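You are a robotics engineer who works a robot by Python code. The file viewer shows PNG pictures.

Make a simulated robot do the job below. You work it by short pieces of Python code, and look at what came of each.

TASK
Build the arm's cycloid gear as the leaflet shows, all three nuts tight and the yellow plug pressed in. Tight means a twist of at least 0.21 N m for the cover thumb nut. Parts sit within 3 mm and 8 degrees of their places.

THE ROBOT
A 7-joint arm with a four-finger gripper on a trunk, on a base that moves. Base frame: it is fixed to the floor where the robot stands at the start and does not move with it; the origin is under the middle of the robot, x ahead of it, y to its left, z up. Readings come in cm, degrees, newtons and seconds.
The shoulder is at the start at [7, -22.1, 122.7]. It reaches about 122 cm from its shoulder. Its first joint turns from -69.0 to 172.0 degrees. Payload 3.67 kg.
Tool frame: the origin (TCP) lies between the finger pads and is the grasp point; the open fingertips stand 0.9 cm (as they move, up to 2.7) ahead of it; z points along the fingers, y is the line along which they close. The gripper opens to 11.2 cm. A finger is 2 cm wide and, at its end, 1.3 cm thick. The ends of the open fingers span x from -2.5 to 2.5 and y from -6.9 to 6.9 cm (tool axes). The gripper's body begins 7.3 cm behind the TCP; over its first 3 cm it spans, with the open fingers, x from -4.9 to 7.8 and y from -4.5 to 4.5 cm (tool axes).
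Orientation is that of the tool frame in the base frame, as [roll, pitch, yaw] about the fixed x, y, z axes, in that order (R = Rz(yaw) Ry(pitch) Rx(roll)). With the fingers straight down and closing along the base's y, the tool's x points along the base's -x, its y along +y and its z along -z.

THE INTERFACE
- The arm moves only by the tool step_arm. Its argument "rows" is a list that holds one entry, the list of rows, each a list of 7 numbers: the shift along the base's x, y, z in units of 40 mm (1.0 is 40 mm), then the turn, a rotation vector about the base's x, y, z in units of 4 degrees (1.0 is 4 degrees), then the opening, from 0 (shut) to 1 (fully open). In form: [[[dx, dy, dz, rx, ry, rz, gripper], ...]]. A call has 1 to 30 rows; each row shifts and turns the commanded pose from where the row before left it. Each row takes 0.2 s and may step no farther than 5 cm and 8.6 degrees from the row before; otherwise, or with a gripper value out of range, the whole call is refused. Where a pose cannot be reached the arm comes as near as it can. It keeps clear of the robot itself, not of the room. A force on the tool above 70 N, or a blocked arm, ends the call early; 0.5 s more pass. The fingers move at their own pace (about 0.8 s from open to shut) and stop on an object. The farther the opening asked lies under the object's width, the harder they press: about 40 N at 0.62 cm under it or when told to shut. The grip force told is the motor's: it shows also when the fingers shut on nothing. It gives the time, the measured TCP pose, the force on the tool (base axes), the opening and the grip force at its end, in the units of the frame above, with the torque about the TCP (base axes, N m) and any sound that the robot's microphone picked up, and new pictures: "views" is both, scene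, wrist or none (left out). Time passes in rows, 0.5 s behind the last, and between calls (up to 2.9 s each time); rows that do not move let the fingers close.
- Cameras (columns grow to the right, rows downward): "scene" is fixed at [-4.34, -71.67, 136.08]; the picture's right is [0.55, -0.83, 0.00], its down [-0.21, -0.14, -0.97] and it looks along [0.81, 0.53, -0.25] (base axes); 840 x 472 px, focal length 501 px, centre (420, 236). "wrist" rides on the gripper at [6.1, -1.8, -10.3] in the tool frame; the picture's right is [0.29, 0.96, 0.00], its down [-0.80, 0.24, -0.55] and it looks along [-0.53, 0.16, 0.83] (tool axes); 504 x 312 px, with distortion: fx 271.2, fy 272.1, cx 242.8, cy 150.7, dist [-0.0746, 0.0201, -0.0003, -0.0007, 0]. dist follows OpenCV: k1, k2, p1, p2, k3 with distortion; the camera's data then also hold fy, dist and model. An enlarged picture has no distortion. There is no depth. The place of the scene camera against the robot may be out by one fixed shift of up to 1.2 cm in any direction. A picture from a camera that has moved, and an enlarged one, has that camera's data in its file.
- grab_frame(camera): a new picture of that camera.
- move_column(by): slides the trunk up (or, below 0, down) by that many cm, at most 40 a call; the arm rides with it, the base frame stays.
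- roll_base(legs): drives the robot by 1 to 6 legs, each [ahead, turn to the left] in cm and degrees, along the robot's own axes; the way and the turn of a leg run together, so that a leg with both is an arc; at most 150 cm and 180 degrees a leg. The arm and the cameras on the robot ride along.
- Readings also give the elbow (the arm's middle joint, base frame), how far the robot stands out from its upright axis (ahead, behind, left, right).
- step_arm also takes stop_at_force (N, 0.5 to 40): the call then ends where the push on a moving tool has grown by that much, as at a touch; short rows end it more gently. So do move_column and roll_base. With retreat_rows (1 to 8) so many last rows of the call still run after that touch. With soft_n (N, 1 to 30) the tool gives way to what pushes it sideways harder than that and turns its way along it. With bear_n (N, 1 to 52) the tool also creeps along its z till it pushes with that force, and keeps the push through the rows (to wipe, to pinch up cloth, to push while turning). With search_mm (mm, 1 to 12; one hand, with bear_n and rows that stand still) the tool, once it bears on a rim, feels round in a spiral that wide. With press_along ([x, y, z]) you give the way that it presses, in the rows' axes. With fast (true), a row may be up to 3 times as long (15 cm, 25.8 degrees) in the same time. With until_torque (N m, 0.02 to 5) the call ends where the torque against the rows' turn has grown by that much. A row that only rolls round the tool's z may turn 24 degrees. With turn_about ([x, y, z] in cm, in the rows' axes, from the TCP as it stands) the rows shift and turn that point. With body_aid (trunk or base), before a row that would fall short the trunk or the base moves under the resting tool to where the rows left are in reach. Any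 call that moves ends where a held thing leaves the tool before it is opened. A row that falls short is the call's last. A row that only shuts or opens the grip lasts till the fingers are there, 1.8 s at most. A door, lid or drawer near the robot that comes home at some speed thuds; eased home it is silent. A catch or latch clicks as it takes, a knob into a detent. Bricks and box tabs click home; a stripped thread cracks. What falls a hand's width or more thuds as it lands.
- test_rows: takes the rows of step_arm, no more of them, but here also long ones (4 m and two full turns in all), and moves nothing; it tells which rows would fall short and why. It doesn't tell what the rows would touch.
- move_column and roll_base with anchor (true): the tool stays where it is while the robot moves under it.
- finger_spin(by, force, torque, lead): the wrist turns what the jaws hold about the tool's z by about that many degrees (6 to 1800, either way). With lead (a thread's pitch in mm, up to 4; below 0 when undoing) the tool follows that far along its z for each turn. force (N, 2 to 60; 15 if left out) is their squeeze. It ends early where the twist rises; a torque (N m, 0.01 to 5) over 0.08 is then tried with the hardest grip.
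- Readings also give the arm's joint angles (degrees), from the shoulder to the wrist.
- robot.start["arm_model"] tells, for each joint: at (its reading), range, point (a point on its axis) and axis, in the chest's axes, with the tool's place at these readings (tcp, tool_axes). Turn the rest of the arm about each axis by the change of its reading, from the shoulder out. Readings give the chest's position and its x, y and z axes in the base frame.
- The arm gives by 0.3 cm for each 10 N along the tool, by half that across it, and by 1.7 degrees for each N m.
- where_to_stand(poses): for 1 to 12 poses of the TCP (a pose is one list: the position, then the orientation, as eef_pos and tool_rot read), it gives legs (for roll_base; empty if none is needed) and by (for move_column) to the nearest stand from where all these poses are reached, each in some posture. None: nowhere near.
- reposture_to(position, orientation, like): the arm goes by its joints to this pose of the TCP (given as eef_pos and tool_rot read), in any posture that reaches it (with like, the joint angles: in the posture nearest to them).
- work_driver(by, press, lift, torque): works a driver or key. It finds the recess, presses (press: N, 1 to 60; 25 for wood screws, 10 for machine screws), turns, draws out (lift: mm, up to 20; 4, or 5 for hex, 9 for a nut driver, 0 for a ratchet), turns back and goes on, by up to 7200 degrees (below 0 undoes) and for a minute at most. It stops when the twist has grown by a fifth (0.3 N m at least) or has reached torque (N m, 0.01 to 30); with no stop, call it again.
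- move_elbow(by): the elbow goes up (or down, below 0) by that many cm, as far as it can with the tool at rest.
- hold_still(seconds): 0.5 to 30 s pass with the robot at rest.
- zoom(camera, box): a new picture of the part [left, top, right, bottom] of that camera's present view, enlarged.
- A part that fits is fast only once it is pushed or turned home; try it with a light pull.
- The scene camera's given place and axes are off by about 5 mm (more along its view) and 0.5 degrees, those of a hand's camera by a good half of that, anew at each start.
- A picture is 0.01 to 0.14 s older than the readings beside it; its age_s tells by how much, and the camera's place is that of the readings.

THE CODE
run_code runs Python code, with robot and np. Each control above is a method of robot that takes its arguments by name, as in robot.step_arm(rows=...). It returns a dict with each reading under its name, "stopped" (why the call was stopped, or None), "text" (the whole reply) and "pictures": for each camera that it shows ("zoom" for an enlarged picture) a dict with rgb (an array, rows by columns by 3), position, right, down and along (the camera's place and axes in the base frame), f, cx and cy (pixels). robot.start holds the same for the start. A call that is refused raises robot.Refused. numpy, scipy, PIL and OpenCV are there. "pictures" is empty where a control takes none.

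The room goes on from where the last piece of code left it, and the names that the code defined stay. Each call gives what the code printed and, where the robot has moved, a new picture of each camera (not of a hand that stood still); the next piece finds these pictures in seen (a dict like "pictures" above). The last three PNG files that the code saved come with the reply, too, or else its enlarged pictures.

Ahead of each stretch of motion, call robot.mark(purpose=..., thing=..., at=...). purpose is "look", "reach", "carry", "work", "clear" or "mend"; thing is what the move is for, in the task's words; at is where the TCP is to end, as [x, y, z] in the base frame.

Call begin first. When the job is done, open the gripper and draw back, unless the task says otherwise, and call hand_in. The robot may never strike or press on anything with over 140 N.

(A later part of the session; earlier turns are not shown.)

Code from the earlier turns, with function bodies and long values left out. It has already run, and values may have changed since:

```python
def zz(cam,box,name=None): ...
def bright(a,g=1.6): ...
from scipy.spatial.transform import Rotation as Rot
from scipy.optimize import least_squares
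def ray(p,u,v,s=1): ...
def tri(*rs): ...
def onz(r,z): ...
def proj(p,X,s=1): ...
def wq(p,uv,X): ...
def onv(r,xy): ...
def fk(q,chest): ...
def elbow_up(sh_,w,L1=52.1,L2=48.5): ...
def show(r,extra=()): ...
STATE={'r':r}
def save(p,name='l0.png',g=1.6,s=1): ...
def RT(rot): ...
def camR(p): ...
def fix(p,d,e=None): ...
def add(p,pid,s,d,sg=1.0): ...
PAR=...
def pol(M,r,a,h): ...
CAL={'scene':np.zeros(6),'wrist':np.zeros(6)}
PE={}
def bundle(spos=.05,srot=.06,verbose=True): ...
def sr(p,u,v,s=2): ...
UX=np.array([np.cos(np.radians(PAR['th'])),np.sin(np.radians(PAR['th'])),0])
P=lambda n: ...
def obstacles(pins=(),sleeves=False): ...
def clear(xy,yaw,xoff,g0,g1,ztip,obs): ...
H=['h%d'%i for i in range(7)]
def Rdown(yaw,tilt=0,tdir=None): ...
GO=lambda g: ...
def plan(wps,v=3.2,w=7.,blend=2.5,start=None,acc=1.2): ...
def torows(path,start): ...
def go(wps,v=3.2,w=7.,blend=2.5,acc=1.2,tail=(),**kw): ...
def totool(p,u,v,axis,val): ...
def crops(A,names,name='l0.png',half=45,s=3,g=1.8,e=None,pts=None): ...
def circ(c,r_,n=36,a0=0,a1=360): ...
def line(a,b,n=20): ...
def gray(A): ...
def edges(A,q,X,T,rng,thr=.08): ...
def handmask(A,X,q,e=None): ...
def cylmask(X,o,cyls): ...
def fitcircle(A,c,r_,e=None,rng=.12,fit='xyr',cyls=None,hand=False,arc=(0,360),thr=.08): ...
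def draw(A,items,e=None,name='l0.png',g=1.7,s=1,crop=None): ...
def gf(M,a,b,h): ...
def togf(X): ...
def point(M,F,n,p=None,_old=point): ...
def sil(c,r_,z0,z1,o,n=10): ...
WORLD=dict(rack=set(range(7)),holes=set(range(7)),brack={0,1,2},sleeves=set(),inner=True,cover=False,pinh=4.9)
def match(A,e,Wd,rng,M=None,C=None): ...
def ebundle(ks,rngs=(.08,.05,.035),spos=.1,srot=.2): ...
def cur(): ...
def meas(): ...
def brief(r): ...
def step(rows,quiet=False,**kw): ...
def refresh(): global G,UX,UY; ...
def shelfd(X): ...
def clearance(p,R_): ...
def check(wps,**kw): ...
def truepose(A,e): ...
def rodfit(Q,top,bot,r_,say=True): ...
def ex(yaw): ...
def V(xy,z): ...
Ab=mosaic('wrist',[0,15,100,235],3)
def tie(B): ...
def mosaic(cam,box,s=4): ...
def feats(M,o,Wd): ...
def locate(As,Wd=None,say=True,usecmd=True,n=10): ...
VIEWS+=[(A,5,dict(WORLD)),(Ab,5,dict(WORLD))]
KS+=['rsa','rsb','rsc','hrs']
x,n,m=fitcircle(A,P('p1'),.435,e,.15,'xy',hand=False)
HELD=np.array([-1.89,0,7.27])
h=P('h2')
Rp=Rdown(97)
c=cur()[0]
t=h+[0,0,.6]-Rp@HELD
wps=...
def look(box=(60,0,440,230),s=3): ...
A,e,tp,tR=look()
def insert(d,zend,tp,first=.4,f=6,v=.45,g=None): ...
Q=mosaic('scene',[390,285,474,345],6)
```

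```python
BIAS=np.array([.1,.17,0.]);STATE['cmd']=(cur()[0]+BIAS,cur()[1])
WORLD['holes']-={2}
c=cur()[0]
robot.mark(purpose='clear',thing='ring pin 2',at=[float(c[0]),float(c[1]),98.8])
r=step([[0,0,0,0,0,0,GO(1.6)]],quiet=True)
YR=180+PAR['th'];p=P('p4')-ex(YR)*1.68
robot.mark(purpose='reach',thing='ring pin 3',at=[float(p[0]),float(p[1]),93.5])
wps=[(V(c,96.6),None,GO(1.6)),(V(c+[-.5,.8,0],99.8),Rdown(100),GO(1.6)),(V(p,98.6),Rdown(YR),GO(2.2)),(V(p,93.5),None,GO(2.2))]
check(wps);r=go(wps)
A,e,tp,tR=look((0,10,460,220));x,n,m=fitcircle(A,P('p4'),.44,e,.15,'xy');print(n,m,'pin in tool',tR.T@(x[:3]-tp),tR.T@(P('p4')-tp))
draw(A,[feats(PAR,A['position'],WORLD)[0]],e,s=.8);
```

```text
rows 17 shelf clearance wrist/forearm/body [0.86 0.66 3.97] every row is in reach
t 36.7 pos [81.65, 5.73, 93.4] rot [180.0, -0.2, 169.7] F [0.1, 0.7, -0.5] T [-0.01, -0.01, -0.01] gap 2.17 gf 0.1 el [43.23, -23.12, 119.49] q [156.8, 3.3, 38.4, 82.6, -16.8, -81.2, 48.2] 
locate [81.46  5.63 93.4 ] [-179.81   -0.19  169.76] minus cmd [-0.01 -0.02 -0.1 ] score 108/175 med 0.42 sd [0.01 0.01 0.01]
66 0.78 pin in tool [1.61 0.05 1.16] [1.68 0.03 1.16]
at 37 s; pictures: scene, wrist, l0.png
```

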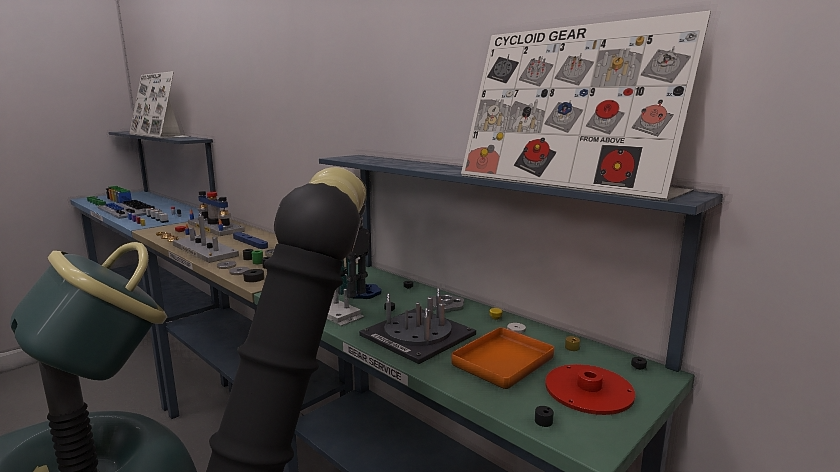

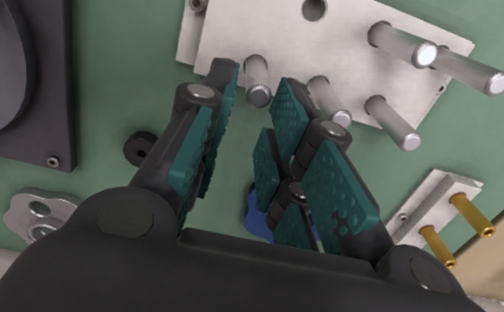

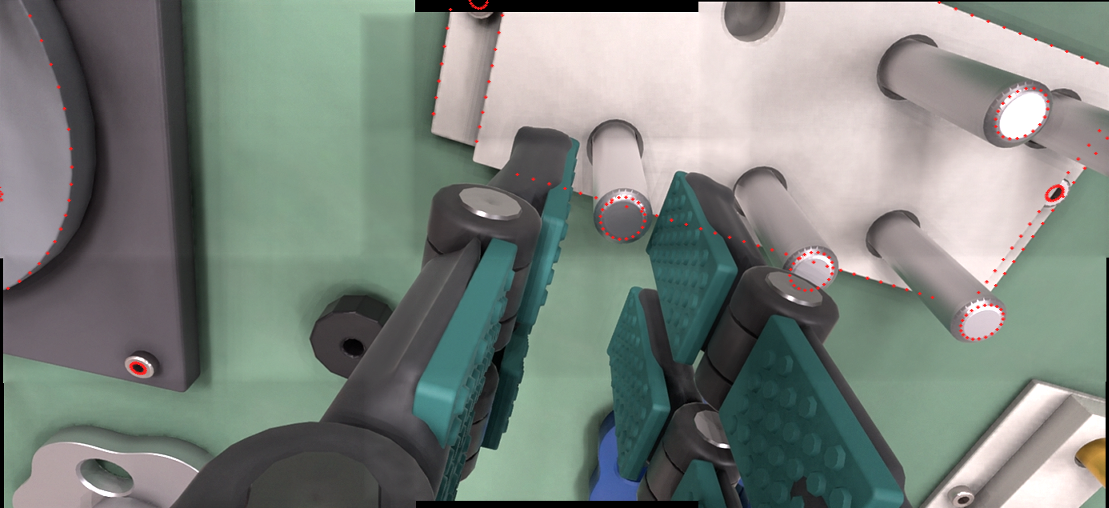

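```python
HELD=np.array([1.66,0,7.16])
r=step([[0,0,0,0,0,0,0.0]],quiet=True);print(r['finger_gap'],r['force'])
WORLD['rack']-={4}
h=P('h0');Rp=Rdown(121);c=cur()[0];t=h+[0,0,.6]-Rp@HELD
inw=-ex(121)
wps=[(V(c,96.5),None,0),(V(c+[-.3,-2,0],103.2),None,0),(V(t+inw*.4,103.2),Rp,0),(t+[0,0,3]+inw*.2,Rp,0),(t,Rp,0)]
check(wps)
robot.mark(purpose='carry',thing='ring pin 3',at=[float(t[0]),float(t[1]),94.2])
r=go(wps)
A,e,tp,tR=look((40,0,440,230))
Q=mosaic('scene',[370,280,454,340],6);save(Q,'l1.png',1.8,1.2)
print('bottom minus hole',tp+tR@HELD-h);rodfit(Q,tp+tR@(HELD-[0,0,4]),tp+tR@HELD,.6)
draw(A,[feats(PAR,A['position'],WORLD)[0]],e,s=.8);
```

```text
1.2 [0.5, 0.3, 0.1]
rows 16 shelf clearance wrist/forearm/body [6.18 5.98 4.13] every row is in reach
t 40.9 pos [79.13, -11.49, 95.56] rot [179.9, -0.1, 121.0] F [-0.4, 1.0, -0.3] T [0.01, -0.01, 0.04] gap 1.2 gf 39.7 el [34.11, -27.83, 122.88] q [167.9, 7.7, 20.6, 91.5, -11.5, -79.9, 80.0] 
locate [ 79.08 -11.51  95.66] [-179.99    0.11  120.95] minus cmd [ 0.12  0.02 -0.09] score 218/268 med 0.31 sd [0.02 0.02 0.02]
bottom minus hole [0.13 0.01 0.5 ]
lat [ 0.6 -0.8  0. ] offsets [[-0.02 -0.01  0.11 -0.   -0.01]
 [-0.02 -0.03 -0.02 -0.02 -0.12]]
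at 41 s; pictures: scene, wrist, l1.png, l0.png
```

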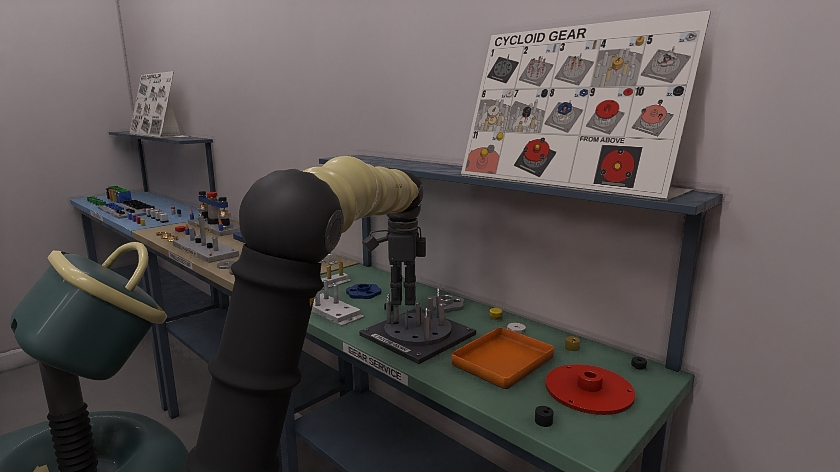

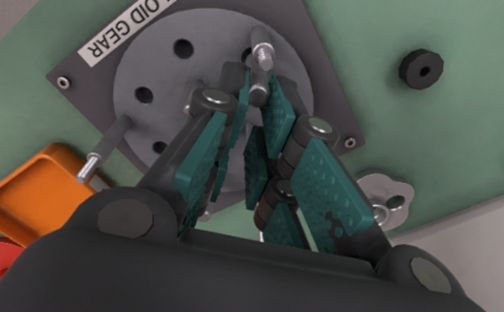

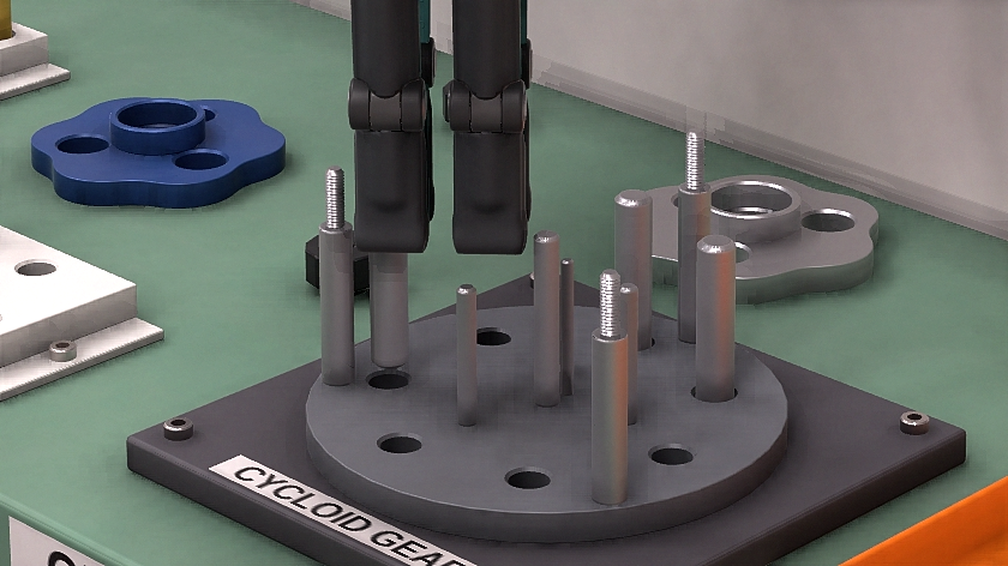

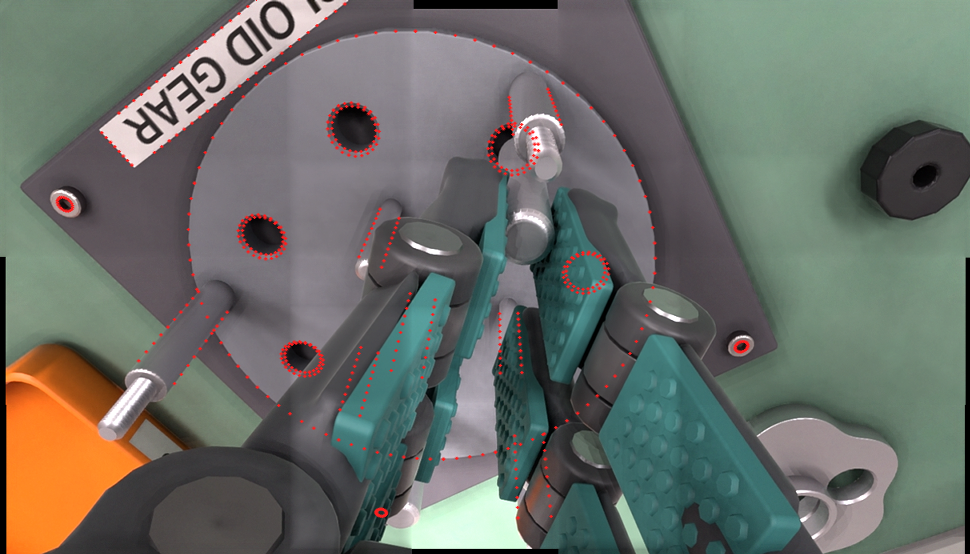

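```python
VIEWS.append((A,7,dict(WORLD,holes=set(WORLD['holes']))));PE[7]=e
r=insert(np.array([-.12,-.01]),94.0,tp,first=.3)
```

```text
t 42.1 pos [78.95, -11.56, 94.18] rot [179.9, -0.1, 121.0] F [0.1, 0.6, 4.5] T [0.1, 0.01, 0.0] gap 1.2 gf 39.8 el [33.92, -27.9, 122.62] q [167.9, 7.8, 20.3, 93.2, -11.5, -78.1, 80.1]
at 42 s; pictures: scene, wrist
```

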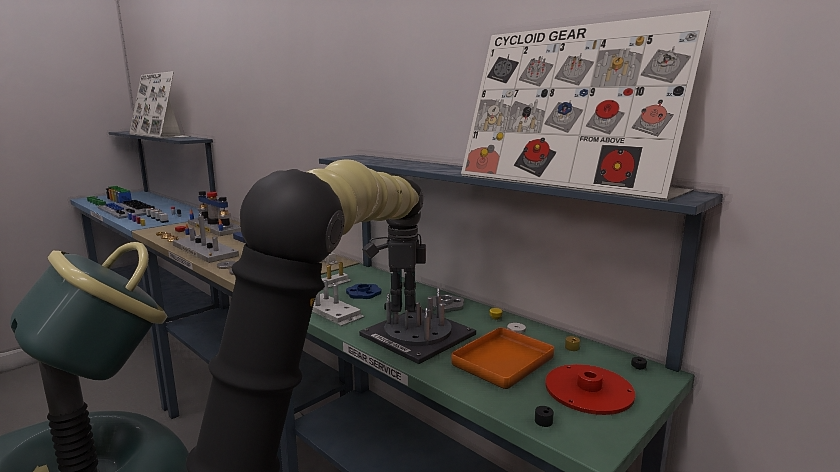

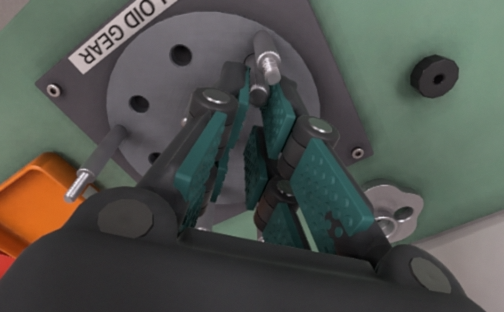

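```python
WORLD['holes']-={0}
for hn in('h1','h6','h5','h4'):
    obs=obstacles([k for k in H if k!=hn]);L=[(clear(P(hn)[:2],y,0,.4,1.15,91.7,obs),y) for y in range(100,260,2)]
    print(hn,max(L),[y for c_,y in L if c_[0]>.4])
def release(thing,g,zup):
    c=cur()[0];robot.mark(purpose='clear',thing=thing,at=[float(c[0]),float(c[1]),zup]);return step([[0,0,0,0,0,0,GO(g)]],quiet=True)
def fetchV(pi,thing):
    c=cur()[0];p=P(f'p{pi}');g=STATE['g']
    robot.mark(purpose='reach',thing=thing,at=[float(p[0]),float(p[1]),93.55])
    wps=[(V(c,96.6),None,g),(V(c+[-.2,.8,0],99.8),None,g),(V(p,98.6),Rdown(YR),GO(2.2)),(V(p,93.6),None,GO(2.0))]
    r=go(wps,tail=[0.0]);WORLD['rack']-={pi}
    assert .25<r['finger_gap']<.7 and not r['stopped']
def carryV(hi,yaw,thing,box=(40,0,440,230)):
    h=P(f'h{hi}');Rp=Rdown(yaw);c=cur()[0];t=h+[0,0,.6]-Rp@HELD
    wps=[(V(c,96.5),None,0),(V(c+[0,-2,0],103.3),None,0),(V(t,103.3),Rp,0),(t,Rp,0)]
    robot.mark(purpose='carry',thing=thing,at=[float(t[0]),float(t[1]),94.3])
    r=go(wps);assert not r['stopped']
    A,e,tp,tR=look(box);Q=mosaic('scene',[370,280,454,340],6)
    d=h-(tp+tR@HELD);print('hole minus bottom',d);o,lat=rodfit(Q,tp+tR@(HELD-[0,0,4]),tp+tR@HELD,.6)
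    return A,e,tp,tR,d,Q
HELD=np.array([0,0,7.3])
release('ring pin 3',1.58,99)
fetchV(5,'ring pin 4')
A,e,tp,tR,d,Q=carryV(1,166,'ring pin 4')
assert np.abs(d[:2]).max()<.35
r=insert(d,94.1,tp,first=.35)
Q=mosaic('scene',[370,280,454,340],6);save(Q,'l1.png',1.8,1)
```

```text
h1 ((0.67, 'o1'), 164) [146, 148, 150, 152, 154, 156, 158, 160, 162, 164, 166, 168, 170, 172, 174, 176, 178, 180, 182]
h6 ((0.4, 'o0'), 250) []
h5 ((0.41, 'tR'), 186) [186]
h4 ((0.33, 'tR'), 168) []
t 47.3 pos [80.58, 10.16, 93.44] rot [179.9, 0.0, 169.4] F [2.3, 2.6, -0.5] T [0.08, -0.13, 0.0] gap 0.3 gf 37.3 el [43.14, -19.9, 119.57] q [156.8, 0.1, 40.0, 81.0, -15.0, -81.1, 50.5] 
t 50.6 pos [82.66, -10.9, 95.72] rot [180.0, 0.2, 166.0] F [-0.2, 0.7, -0.1] T [-0.04, 0.01, 0.05] gap 0.3 gf 37.0 el [40.1, -33.69, 119.64] q [160.0, 14.9, 32.4, 86.3, -23.1, -84.0, 44.1] 
locate [ 82.58 -10.98  95.82] [-179.87    0.31  166.08] minus cmd [ 0.03 -0.05 -0.07] score 130/164 med 0.34 sd [0.01 0.01 0.01]
hole minus bottom [-0.07  0.08 -0.53]
lat [ 0.57 -0.82  0.  ] offsets [[ 0.05  0.04  0.03  0.05  0.01]
 [-0.   -0.   -0.01  0.01 -0.03]]
t 52.1 pos [82.35, -10.89, 94.25] rot [180.0, 0.3, 166.0] F [-0.3, 0.9, 3.1] T [0.02, -0.02, 0.05] gap 0.3 gf 36.2 el [40.03, -34.0, 119.16] q [160.0, 15.1, 31.9, 88.1, -23.3, -82.3, 44.4]
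at 52 s; pictures: scene, wrist, l1.png
```

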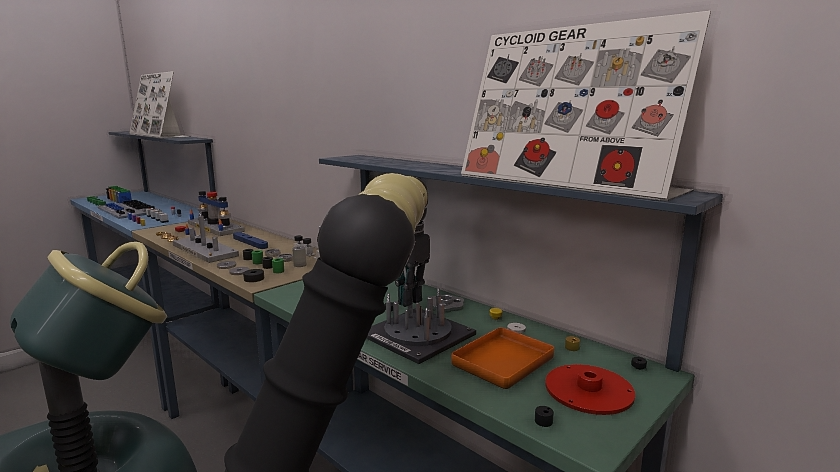

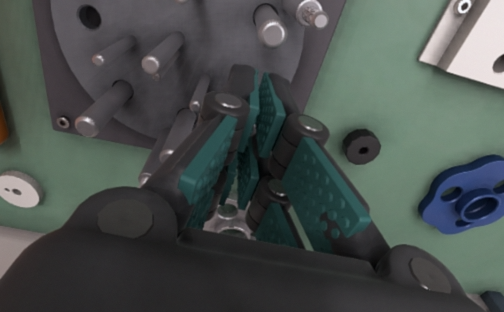

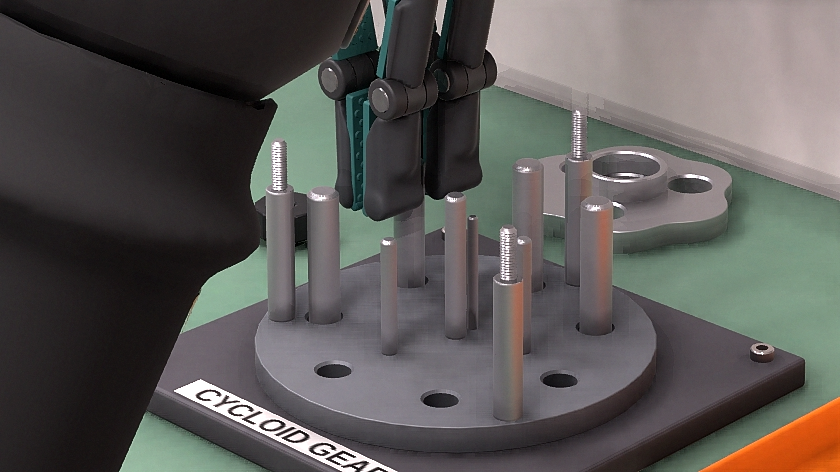

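```python
WORLD['holes']-={1}
release('ring pin 4',1.15,99)
fetchV(6,'ring pin 5')
A,e,tp,tR,d,Q=carryV(4,168,'ring pin 5')
assert np.abs(d[:2]).max()<.35
r=insert(d,94.1,tp,first=.35)
Q=mosaic('scene',[370,280,454,340],6);save(Q,'l1.png',1.8,1)
```

```text
t 56.2 pos [81.33, 14.07, 93.25] rot [-180.0, -0.2, 169.6] F [2.6, 1.7, 0.5] T [0.11, -0.13, -0.01] gap 0.46 gf 38.1 el [44.89, -17.04, 118.17] q [154.4, -2.9, 41.8, 76.4, -14.6, -82.5, 52.0] 
t 60.3 pos [78.49, -20.21, 95.78] rot [-179.9, -0.2, 168.1] F [-0.2, 0.5, 0.0] T [-0.02, -0.03, 0.02] gap 0.39 gf 37.3 el [35.39, -41.68, 119.06] q [164.9, 23.8, 29.7, 93.3, -28.0, -85.6, 40.4] 
locate [ 78.51 -20.33  95.79] [-179.93   -0.1   168.13] minus cmd [-0.   -0.08 -0.1 ] score 151/199 med 0.27 sd [0.02 0.02 0.04]
hole minus bottom [ 0.02  0.08 -0.5 ]
lat [ 0.53 -0.85  0.  ] offsets [[ 0.01  0.01  0.01 -0.01  0.09]
 [ 0.03  0.03 -0.   -0.   -0.01]]
t 61.6 pos [78.59, -20.33, 94.18] rot [-180.0, -0.3, 168.1] F [-1.3, 1.7, -1.0] T [0.07, 0.04, 0.01] gap 0.39 gf 37.5 el [35.57, -41.6, 118.54] q [164.7, 24.1, 29.2, 94.8, -28.2, -83.9, 40.6]
at 62 s; pictures: scene, wrist, l1.png
```

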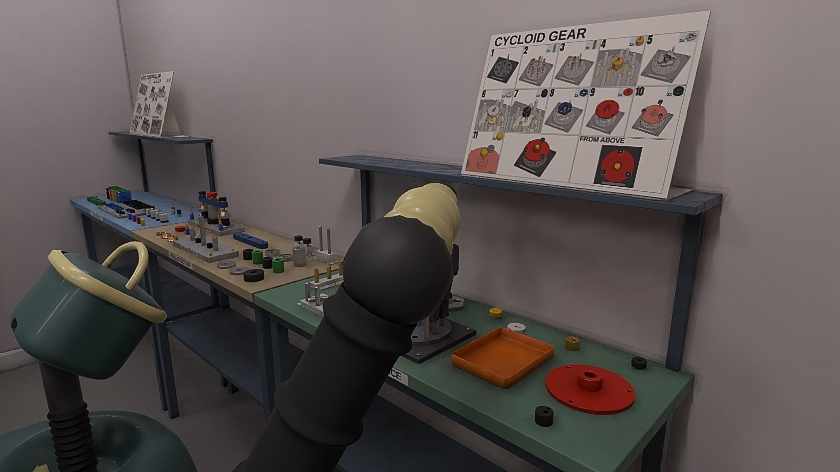

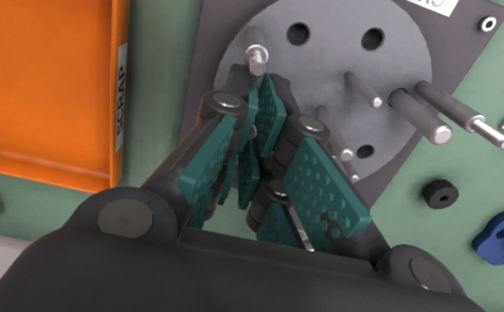

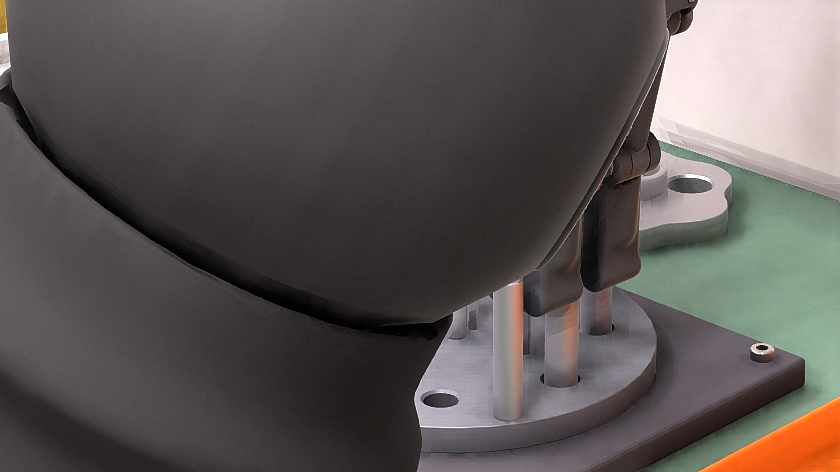

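```python
WORLD['holes']-={4}
def fetchV(pi,thing):
    c=cur()[0];p=P(f'p{pi}')+[.06,.08,0];g=STATE['g']
    robot.mark(purpose='reach',thing=thing,at=[float(p[0]),float(p[1]),93.55])
    wps=[(V(c,96.6),None,g),(V(c+[-.2,.8,0],99.8),None,g),(V(p,98.6),Rdown(YR),GO(2.2)),(V(p,93.72),None,GO(2.0))]
    r=go(wps,tail=[0.0]);WORLD['rack']-={pi}
    assert .2<r['finger_gap']<.7 and not r['stopped']
release('ring pin 5',1.15,99)
fetchV(3,'ring pin 6')
A,e,tp,tR,d,Q=carryV(5,186,'ring pin 6')
assert np.abs(d[:2]).max()<.35
r=insert(d,94.1,tp,first=.35)
```

```text
t 66.8 pos [78.05, 16.85, 93.6] rot [180.0, 0.0, 169.4] F [-0.8, 0.0, -1.6] T [0.06, 0.08, 0.02] gap 0.4 gf 38.0 el [42.86, -15.91, 119.09] q [156.7, -4.3, 43.6, 78.5, -13.0, -81.7, 54.6] 
t 71.0 pos [75.02, -17.8, 95.75] rot [179.9, -0.2, -174.1] F [-0.2, 0.2, -0.7] T [-0.02, 0.04, -0.01] gap 0.4 gf 37.7 el [37.1, -47.1, 115.01] q [161.2, 31.5, 43.4, 97.7, -35.3, -90.0, 34.5] 
locate [ 74.92 -17.84  95.8 ] [-179.9    -0.14 -174.02] minus cmd [ 0.05 -0.26 -0.09] score 185/216 med 0.26 sd [0.03 0.01 0.04]
hole minus bottom [-0.03  0.28 -0.51]
lat [ 0.56 -0.83  0.  ] offsets [[nan nan nan nan nan]
 [nan nan nan nan nan]]
t 72.8 pos [74.93, -17.56, 94.4] rot [-179.9, -0.1, -174.1] F [0.4, -1.0, 1.5] T [-0.09, -0.05, -0.04] gap 0.4 gf 37.7 el [38.26, -48.78, 113.44] q [158.8, 33.5, 46.7, 99.2, -38.1, -90.2, 37.4] STOP stopped in row 5: the force on the tool changed by as much as was asked; the commanded pose now lies on the row's line, as far along as the tool got
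   > stopped in row 5: the force on the tool changed by as much as was asked; the commanded pose now lies on the row's line, as far along as the tool got
at 73 s; pictures: scene, wrist, 248_zoom.png, 249_zoom.png, 250_zoom.png
```

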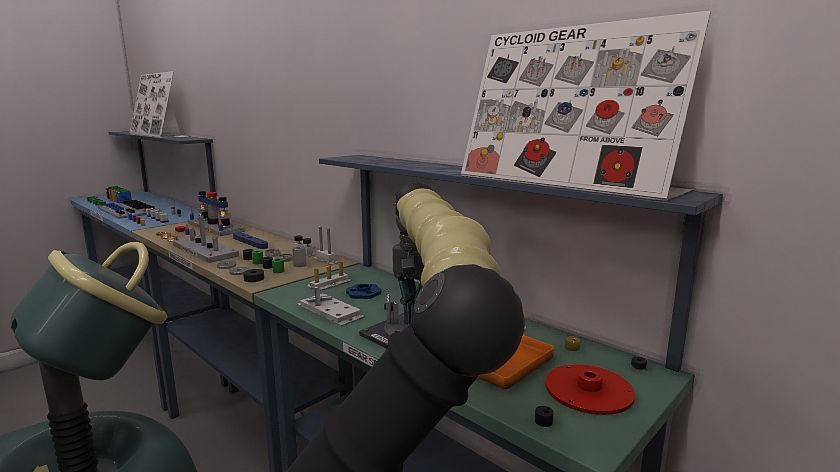

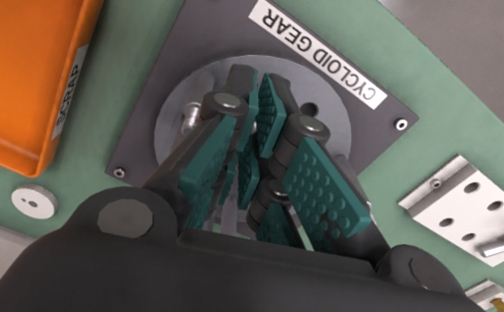

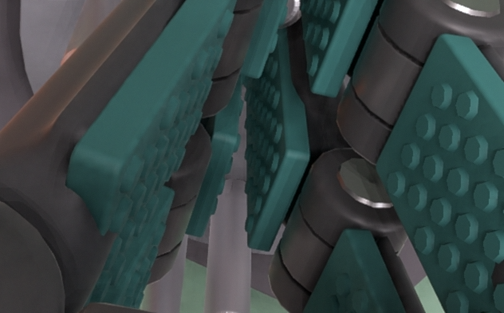

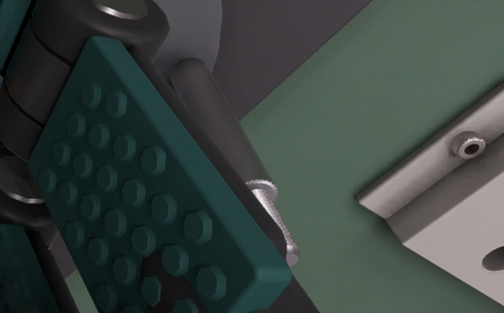

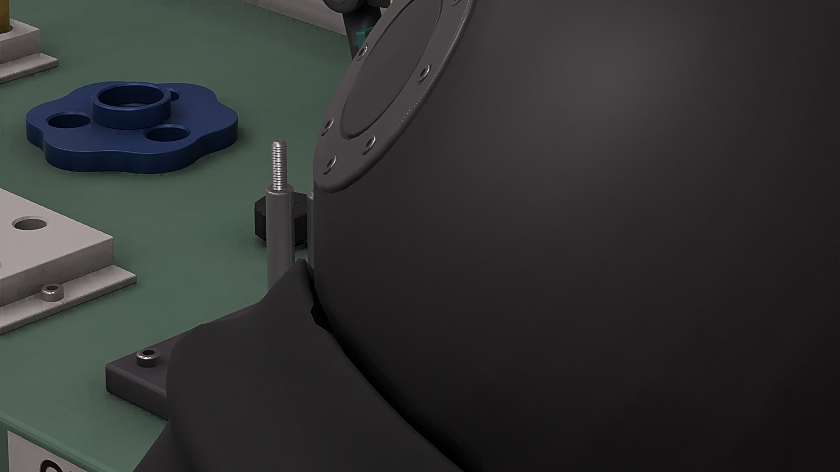

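```python
WORLD['holes']-={5}
release('ring pin 6',1.15,99)
c=cur()[0];g=STATE['g'];p=P('p2')+ex(YR)*1.5+[-.03,.1,0]
print(clear(P('h6')[:2],YR,-1.5,1.15,1.7,91.7,obstacles(['h0','h5'])))
robot.mark(purpose='reach',thing='ring pin 7',at=[float(p[0]),float(p[1]),93.55])
r=go([(V(c,96.6),None,g),(V(c+[-.2,.8,0],99.8),None,g),(V(p,98.6),Rdown(YR),GO(2.2)),(V(p,93.65),None,GO(2.2))])
A,e,tp,tR=look((0,10,460,220));x,n,m=fitcircle(A,P('p2'),.44,e,.15,'xy');print(n,m,'pin in tool',tR.T@(x[:3]-tp),tR.T@(P('p2')-tp))
draw(A,[feats(PAR,A['position'],WORLD)[0]],e,s=.7);
```

```text
(1.07, 'o0')
t 77.0 pos [75.53, 13.22, 93.62] rot [179.8, -0.3, 169.5] F [-0.7, 0.6, 0.2] T [-0.03, 0.0, 0.0] gap 2.18 gf 0.0 el [44.6, -23.57, 118.98] q [154.1, 4.8, 52.2, 85.1, -22.9, -82.5, 62.0] 
locate [75.44 13.08 93.68] [179.99  -0.14 169.58] minus cmd [-0.05 -0.15  0.03] score 63/67 med 0.21 sd [0.03 0.05 0.09]
62 0.2 pin in tool [-1.58  0.08  1.43] [-1.57  0.06  1.43]
at 77 s; pictures: scene, wrist, l0.png
```

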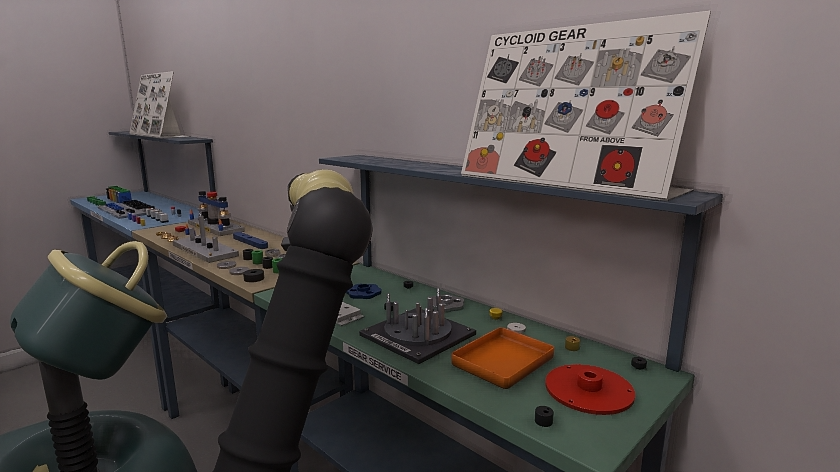

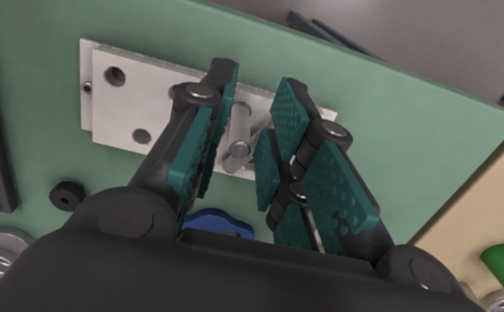

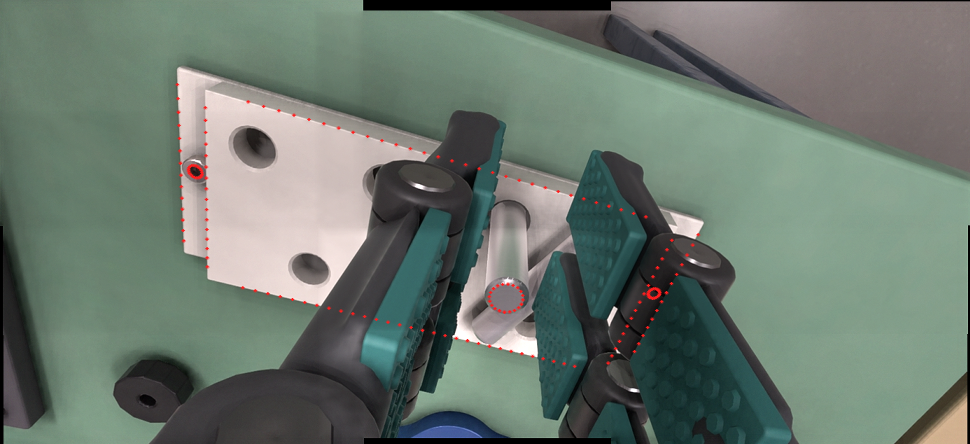

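```python
B=mosaic('wrist',[200,95,290,185],6);save(B,'l0.png',1.3,1.4)
Q=mosaic('scene',[370,280,454,345],6);save(Q,'l1.png',1.8,1.3)
```

```text
at 77 s; pictures: l0.png, l1.png
```

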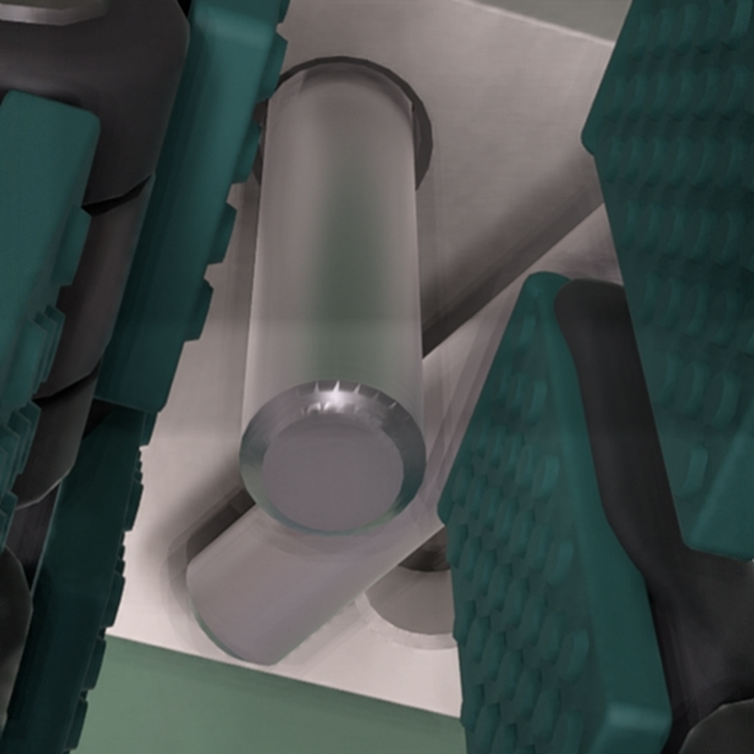

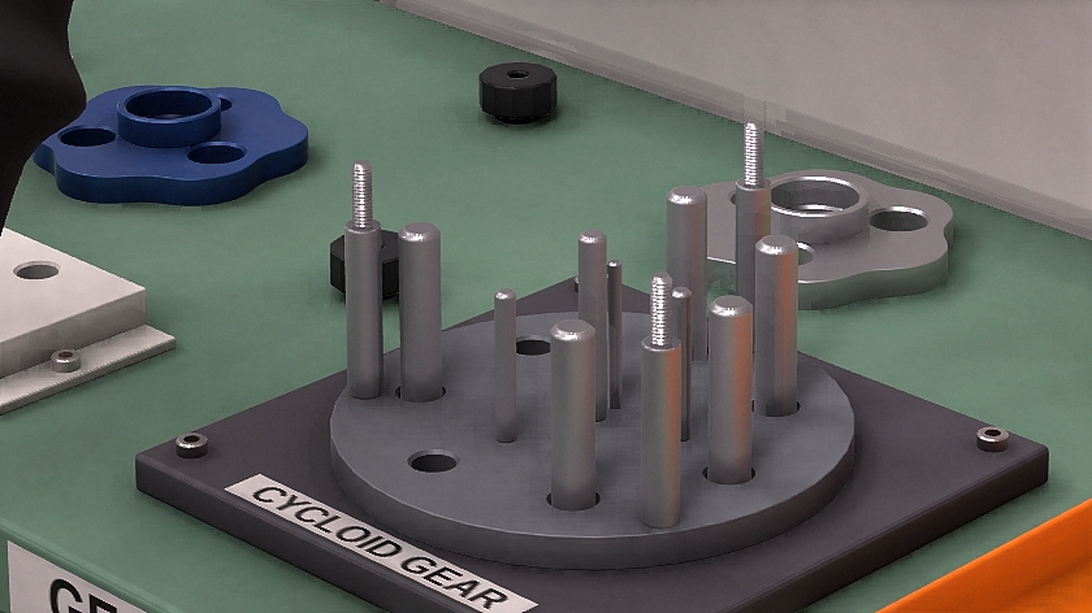

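```python
WORLD['holes']={1,6};WORLD['rack']=set()
LP0=(B,e)
print([(y,clear(P('h1')[:2],y,-1.58,1.15,1.8,91.5,obstacles(['h0','h2']))) for y in range(80,135,8)])
HELD=np.array([-1.57,0,7.43])
r=step([[0,0,0,0,0,0,0.0]],quiet=True);print(r['finger_gap'],r['force'])
h=P('h1');Rp=Rdown(104);c=cur()[0];t=h+[0,0,.65]-Rp@HELD
wps=[(V(c,97.5),None,0),(V(c+[.3,-2,0],103.5),None,0),(V(t,103.5),Rp,0),(t,Rp,0)]
check(wps)
robot.mark(purpose='carry',thing='ring pin 7',at=[float(t[0]),float(t[1]),94.4])
r=go(wps)
A,e,tp,tR=look((40,0,440,230))
Q=mosaic('scene',[370,280,454,340],6);save(Q,'l1.png',1.8,1)
d=h-(tp+tR@HELD);print('hole minus bottom',d);rodfit(Q,tp+tR@(HELD-[0,0,4]),tp+tR@HELD,.6)
draw(A,[feats(PAR,A['position'],WORLD)[0]],e,s=.7);
```

```text
[(80, (1.5, 'o1')), (88, (1.41, 'o1')), (96, (1.29, 'o1')), (104, (1.13, 'o1')), (112, (0.91, 'o1')), (120, (0.63, 'h0')), (128, (0.19, 'h0'))]
1.18 [-0.5, -0.2, 0.2]
rows 18 shelf clearance wrist/forearm/body [3.64 3.44 2.44] every row is in reach
t 81.7 pos [82.17, -9.69, 96.16] rot [-180.0, 0.0, 104.0] F [0.2, 0.7, -1.0] T [0.0, -0.02, 0.02] gap 1.18 gf 39.5 el [38.89, -30.33, 120.8] q [162.1, 10.9, 28.3, 86.1, -17.9, -83.0, 102.9] 
locate [82.18 -9.67 96.16] [179.97   0.12 104.1 ] minus cmd [ 0.02 -0.26  0.09] score 166/227 med 0.41 sd [0.02 0.02 0.06]
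hole minus bottom [-0.03  0.28 -0.74]
lat [ 0.57 -0.82  0.  ] offsets [[0.14 0.11 0.09 0.1  0.07]
 [0.03 0.04 0.05 0.08 0.09]]
at 82 s; pictures: scene, wrist, l1.png, l0.png
```

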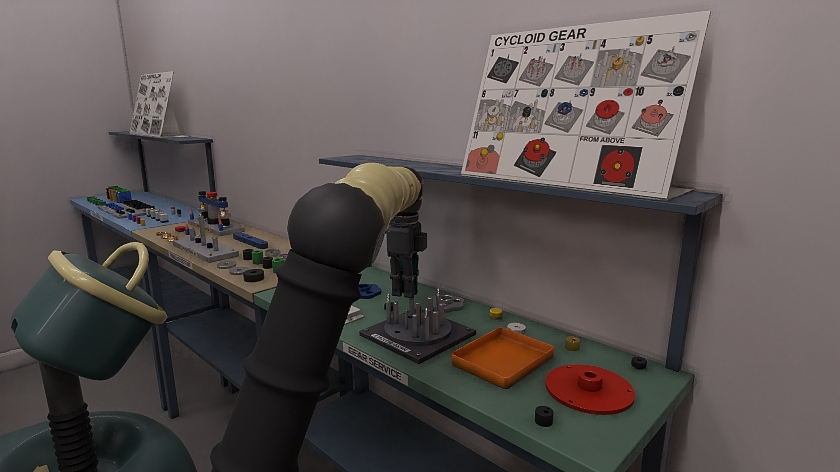

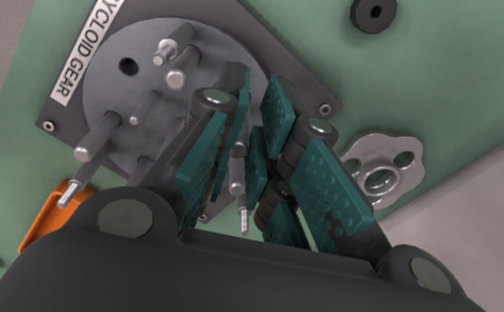

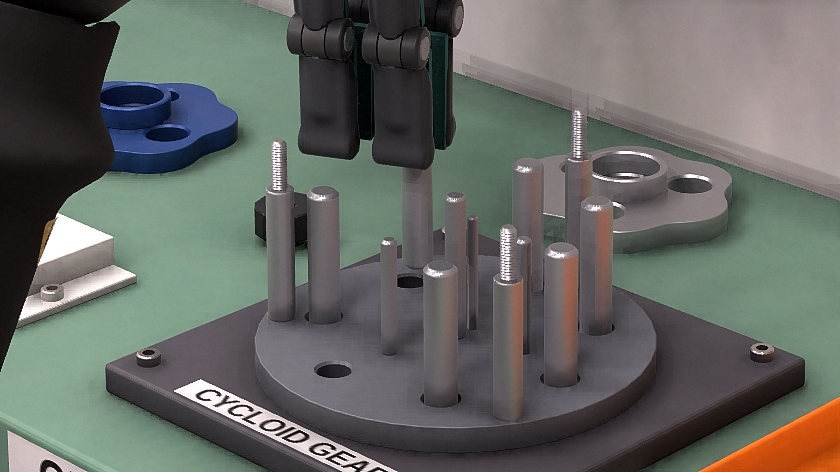

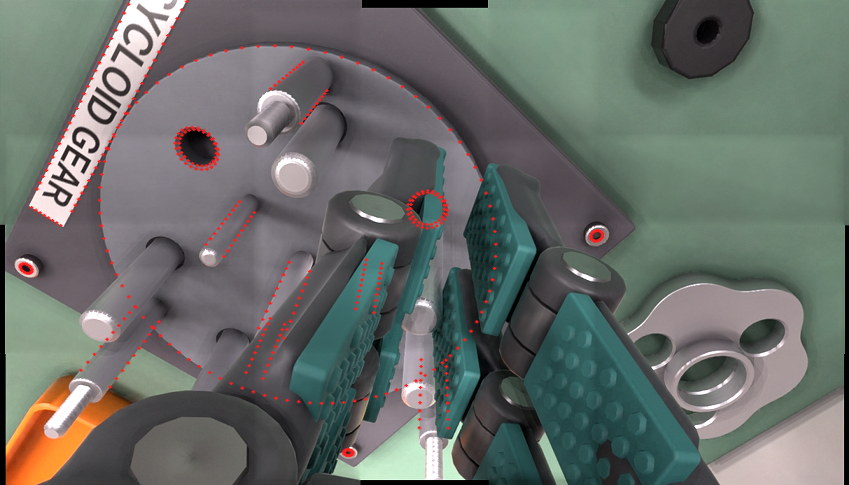

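```python
r=insert(np.array([-.04,.33]),94.25,tp,first=.4)
Q=mosaic('scene',[370,280,454,340],6);save(Q,'l1.png',1.8,1)
q=fix(LP0[0],CAL['wrist'],LP0[1])
for uv in [(189,566),(283,657),(424,359),(443,521),(604,206)]: print(onz(ray(q,*uv,1.4),87.97))
```

```text
t 83.8 pos [82.13, -9.23, 94.41] rot [-180.0, 0.0, 104.0] F [0.3, 0.7, -0.2] T [0.05, 0.03, -0.02] gap 1.18 gf 39.5 el [39.09, -30.12, 120.55] q [161.9, 10.7, 27.9, 87.7, -17.8, -81.0, 103.1] STOP stopped in row 6: the force on the tool changed by as much as was asked; the commanded pose now lies on the row's line, as far along as the tool got
   > stopped in row 6: the force on the tool changed by as much as was asked; the commanded pose now lies on the row's line, as far along as the tool got
[80.96 11.97 87.97]
[81.88 12.88 87.97]
[78.63 13.76 87.97]
[80.23 14.13 87.97]
[77.07 15.   87.97]
at 84 s; pictures: scene, wrist, l1.png
```

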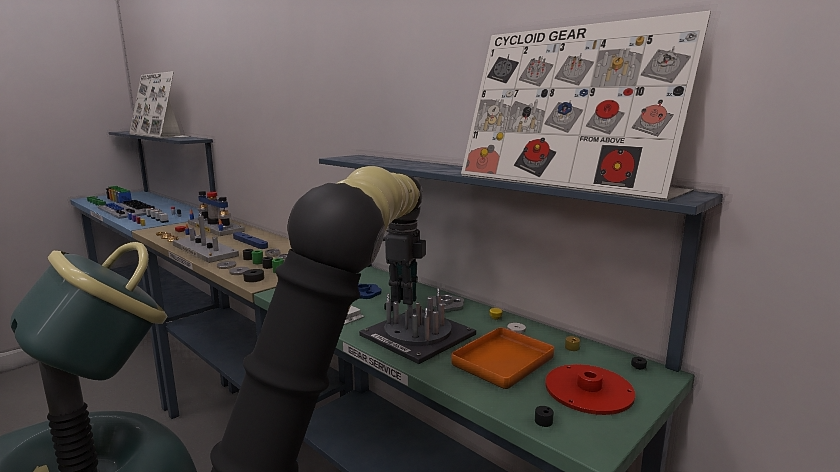

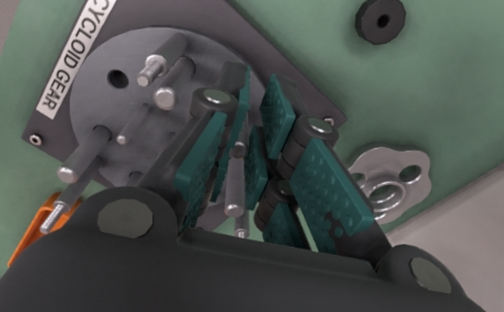

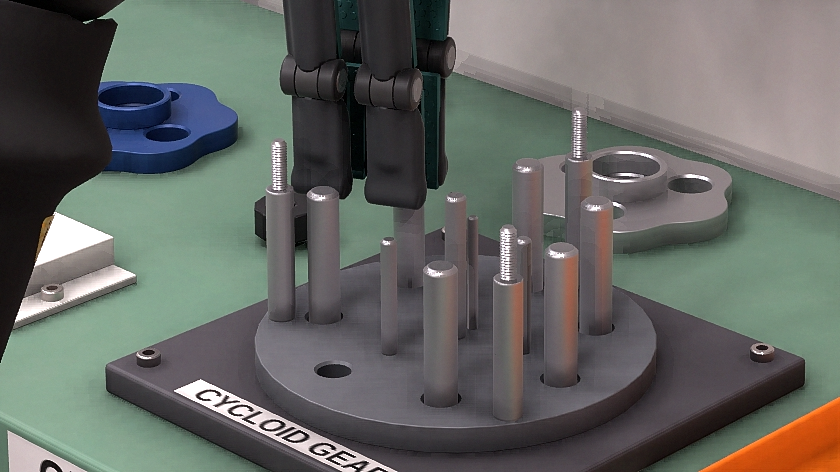

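```python
WORLD['holes']={6}
STATE['cmd']=(cur()[0]+[0,-.2,0],cur()[1])
release('ring pin 7',1.8,99)
c=cur()[0];g=STATE['g']
AZ=141.5;u=ex(AZ);Fend=np.array([81.42,12.42,87.97]);Rg=Rdown(AZ,45,AZ+180);CORN=np.array([-2.5,0,2.7])
t=Fend+u*.95+[0,0,-.5]-Rg@CORN;print(t,t-Rg[:,2]*22.15)
wps=[(V(c,96.6),None,g),(V(c+[-.3,1,0],99.3),None,g),(V(t+[-1.5,-8,0],97),Rdown(AZ-12,20,AZ+180),GO(2.6)),(t+[0,0,2.2],Rg,GO(3.0))]
check(wps);check(wps+[(t,Rg,GO(3))])
robot.mark(purpose='mend',thing='fallen ring pin',at=[float(x) for x in t])
r=go(wps)
A,e,tp,tR=look((100,40,440,240))
draw(A,[feats(PAR,A['position'],WORLD)[0]],e,s=1,g=1.3);
Q=mosaic('scene',[370,280,454,340],6);save(Q,'l1.png',1.8,.8)
```

```text
[80.79 12.92 91.15] [ 93.04   3.17 106.81]
rows 14 shelf clearance wrist/forearm/body [1.23 1.03 5.36] every row is in reach
rows 14 shelf clearance wrist/forearm/body [1.15 0.95 5.33] every row is in reach
t 87.7 pos [80.93, 13.05, 93.26] rot [179.9, -45.1, 141.8] F [0.1, 0.0, 1.0] T [0.0, -0.01, -0.01] gap 2.9 gf 0.0 el [56.46, -28.06, 109.18] q [137.3, 9.6, 52.2, 71.4, 6.9, -92.8, 81.2] 
locate [80.98 12.92 93.18] [179.87 -45.06 141.73] minus cmd [ 0.19 -0.01 -0.17] score 17/18 med 0.06 sd [0.03 0.05 0.07]
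at 88 s; pictures: scene, wrist, l0.png, l1.png
```

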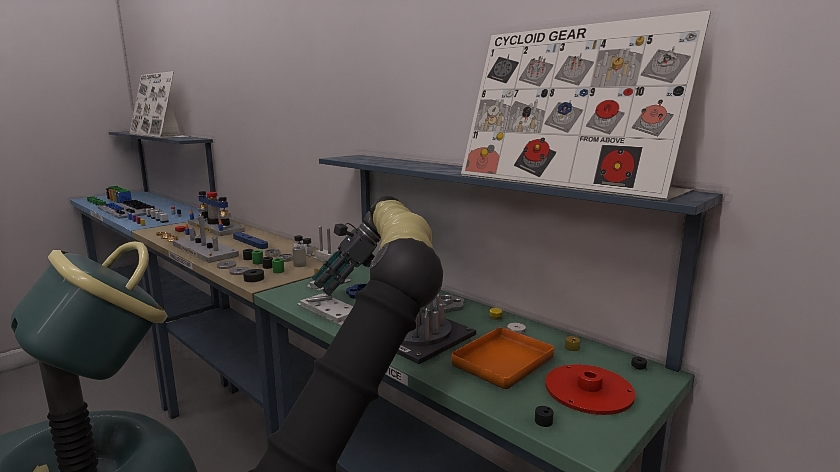

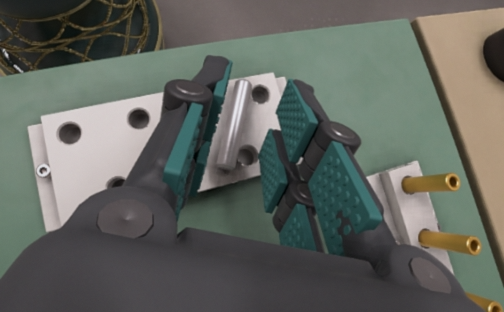

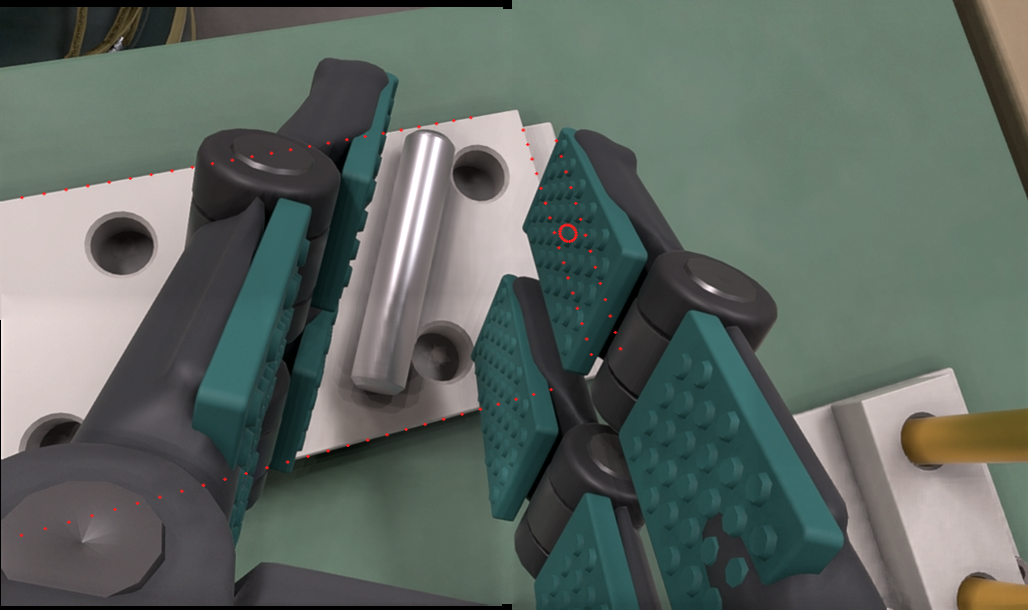

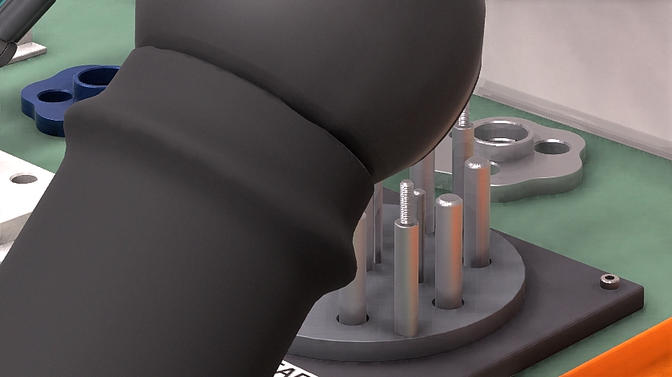

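```python
_feats2=feats
def feats(M,o,Wd):
    X,T,nm,cy=_feats2(M,o,Wd)
    F=[circ(gf(M,a,b,M['hr']-.1),.63,20) for i,(a,b) in enumerate([(-7.5,18.7),(-7.5,22.9),(-7.5,27.1),(-7.5,31.3),(-3.5,20.8),(-3.5,25.0),(-3.5,29.2)]) if i not in Wd['rack']]
    if not F: return X,T,nm,cy
    X2=np.concatenate([f[0] for f in F]);return np.r_[X,X2],np.r_[T,np.concatenate([f[1] for f in F])],np.r_[nm,['rh']*len(X2)],cy
Ab=mosaic('wrist',[15,95,183,230],3);Ac=mosaic('wrist',[360,150,504,312],4)
e=locate([A,Ab]);tp,tR=truepose(A,e);q=fix(A,CAL['wrist'],e)
a=[onz(ray(q,*uv),87.97) for uv in [(351,379),(404,388),(404,137),(454,145)]];print(a)
Fe=(a[0]+a[1])/2;Ee=(a[2]+a[3])/2;print(Fe,Ee,np.linalg.norm(Ee-Fe),np.degrees(np.arctan2(*(Ee-Fe)[1::-1])))
print([onz(ray(q,*uv),87.97) for uv in [(377,394),(429,129)]])
SL1=(Ac,e);draw(Ac,[circ(P(f'b{i}'),.6,16)[0] for i in range(3)],e,name='l1.png',g=1.3);
Q=mosaic('scene',[295,265,365,325],6);save(Q,'l0.png',1.8,1.2)
```

```text
locate [80.98 12.92 93.23] [-179.95  -44.76  141.68] minus cmd [ 0.19 -0.   -0.12] score 101/162 med 0.63 sd [0.04 0.04 0.04]
[array([81.06, 11.96, 87.97]), array([81.72, 12.93, 87.97]), array([76.47, 15.48, 87.97]), array([77.07, 16.5 , 87.97])]
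[81.39 12.45 87.97] [76.77 15.99 87.97] 5.819029094084823 142.50629190421526
[array([81.59, 12.34, 87.97]), array([76.5 , 16.12, 87.97])]
at 88 s; pictures: l1.png, l0.png
```

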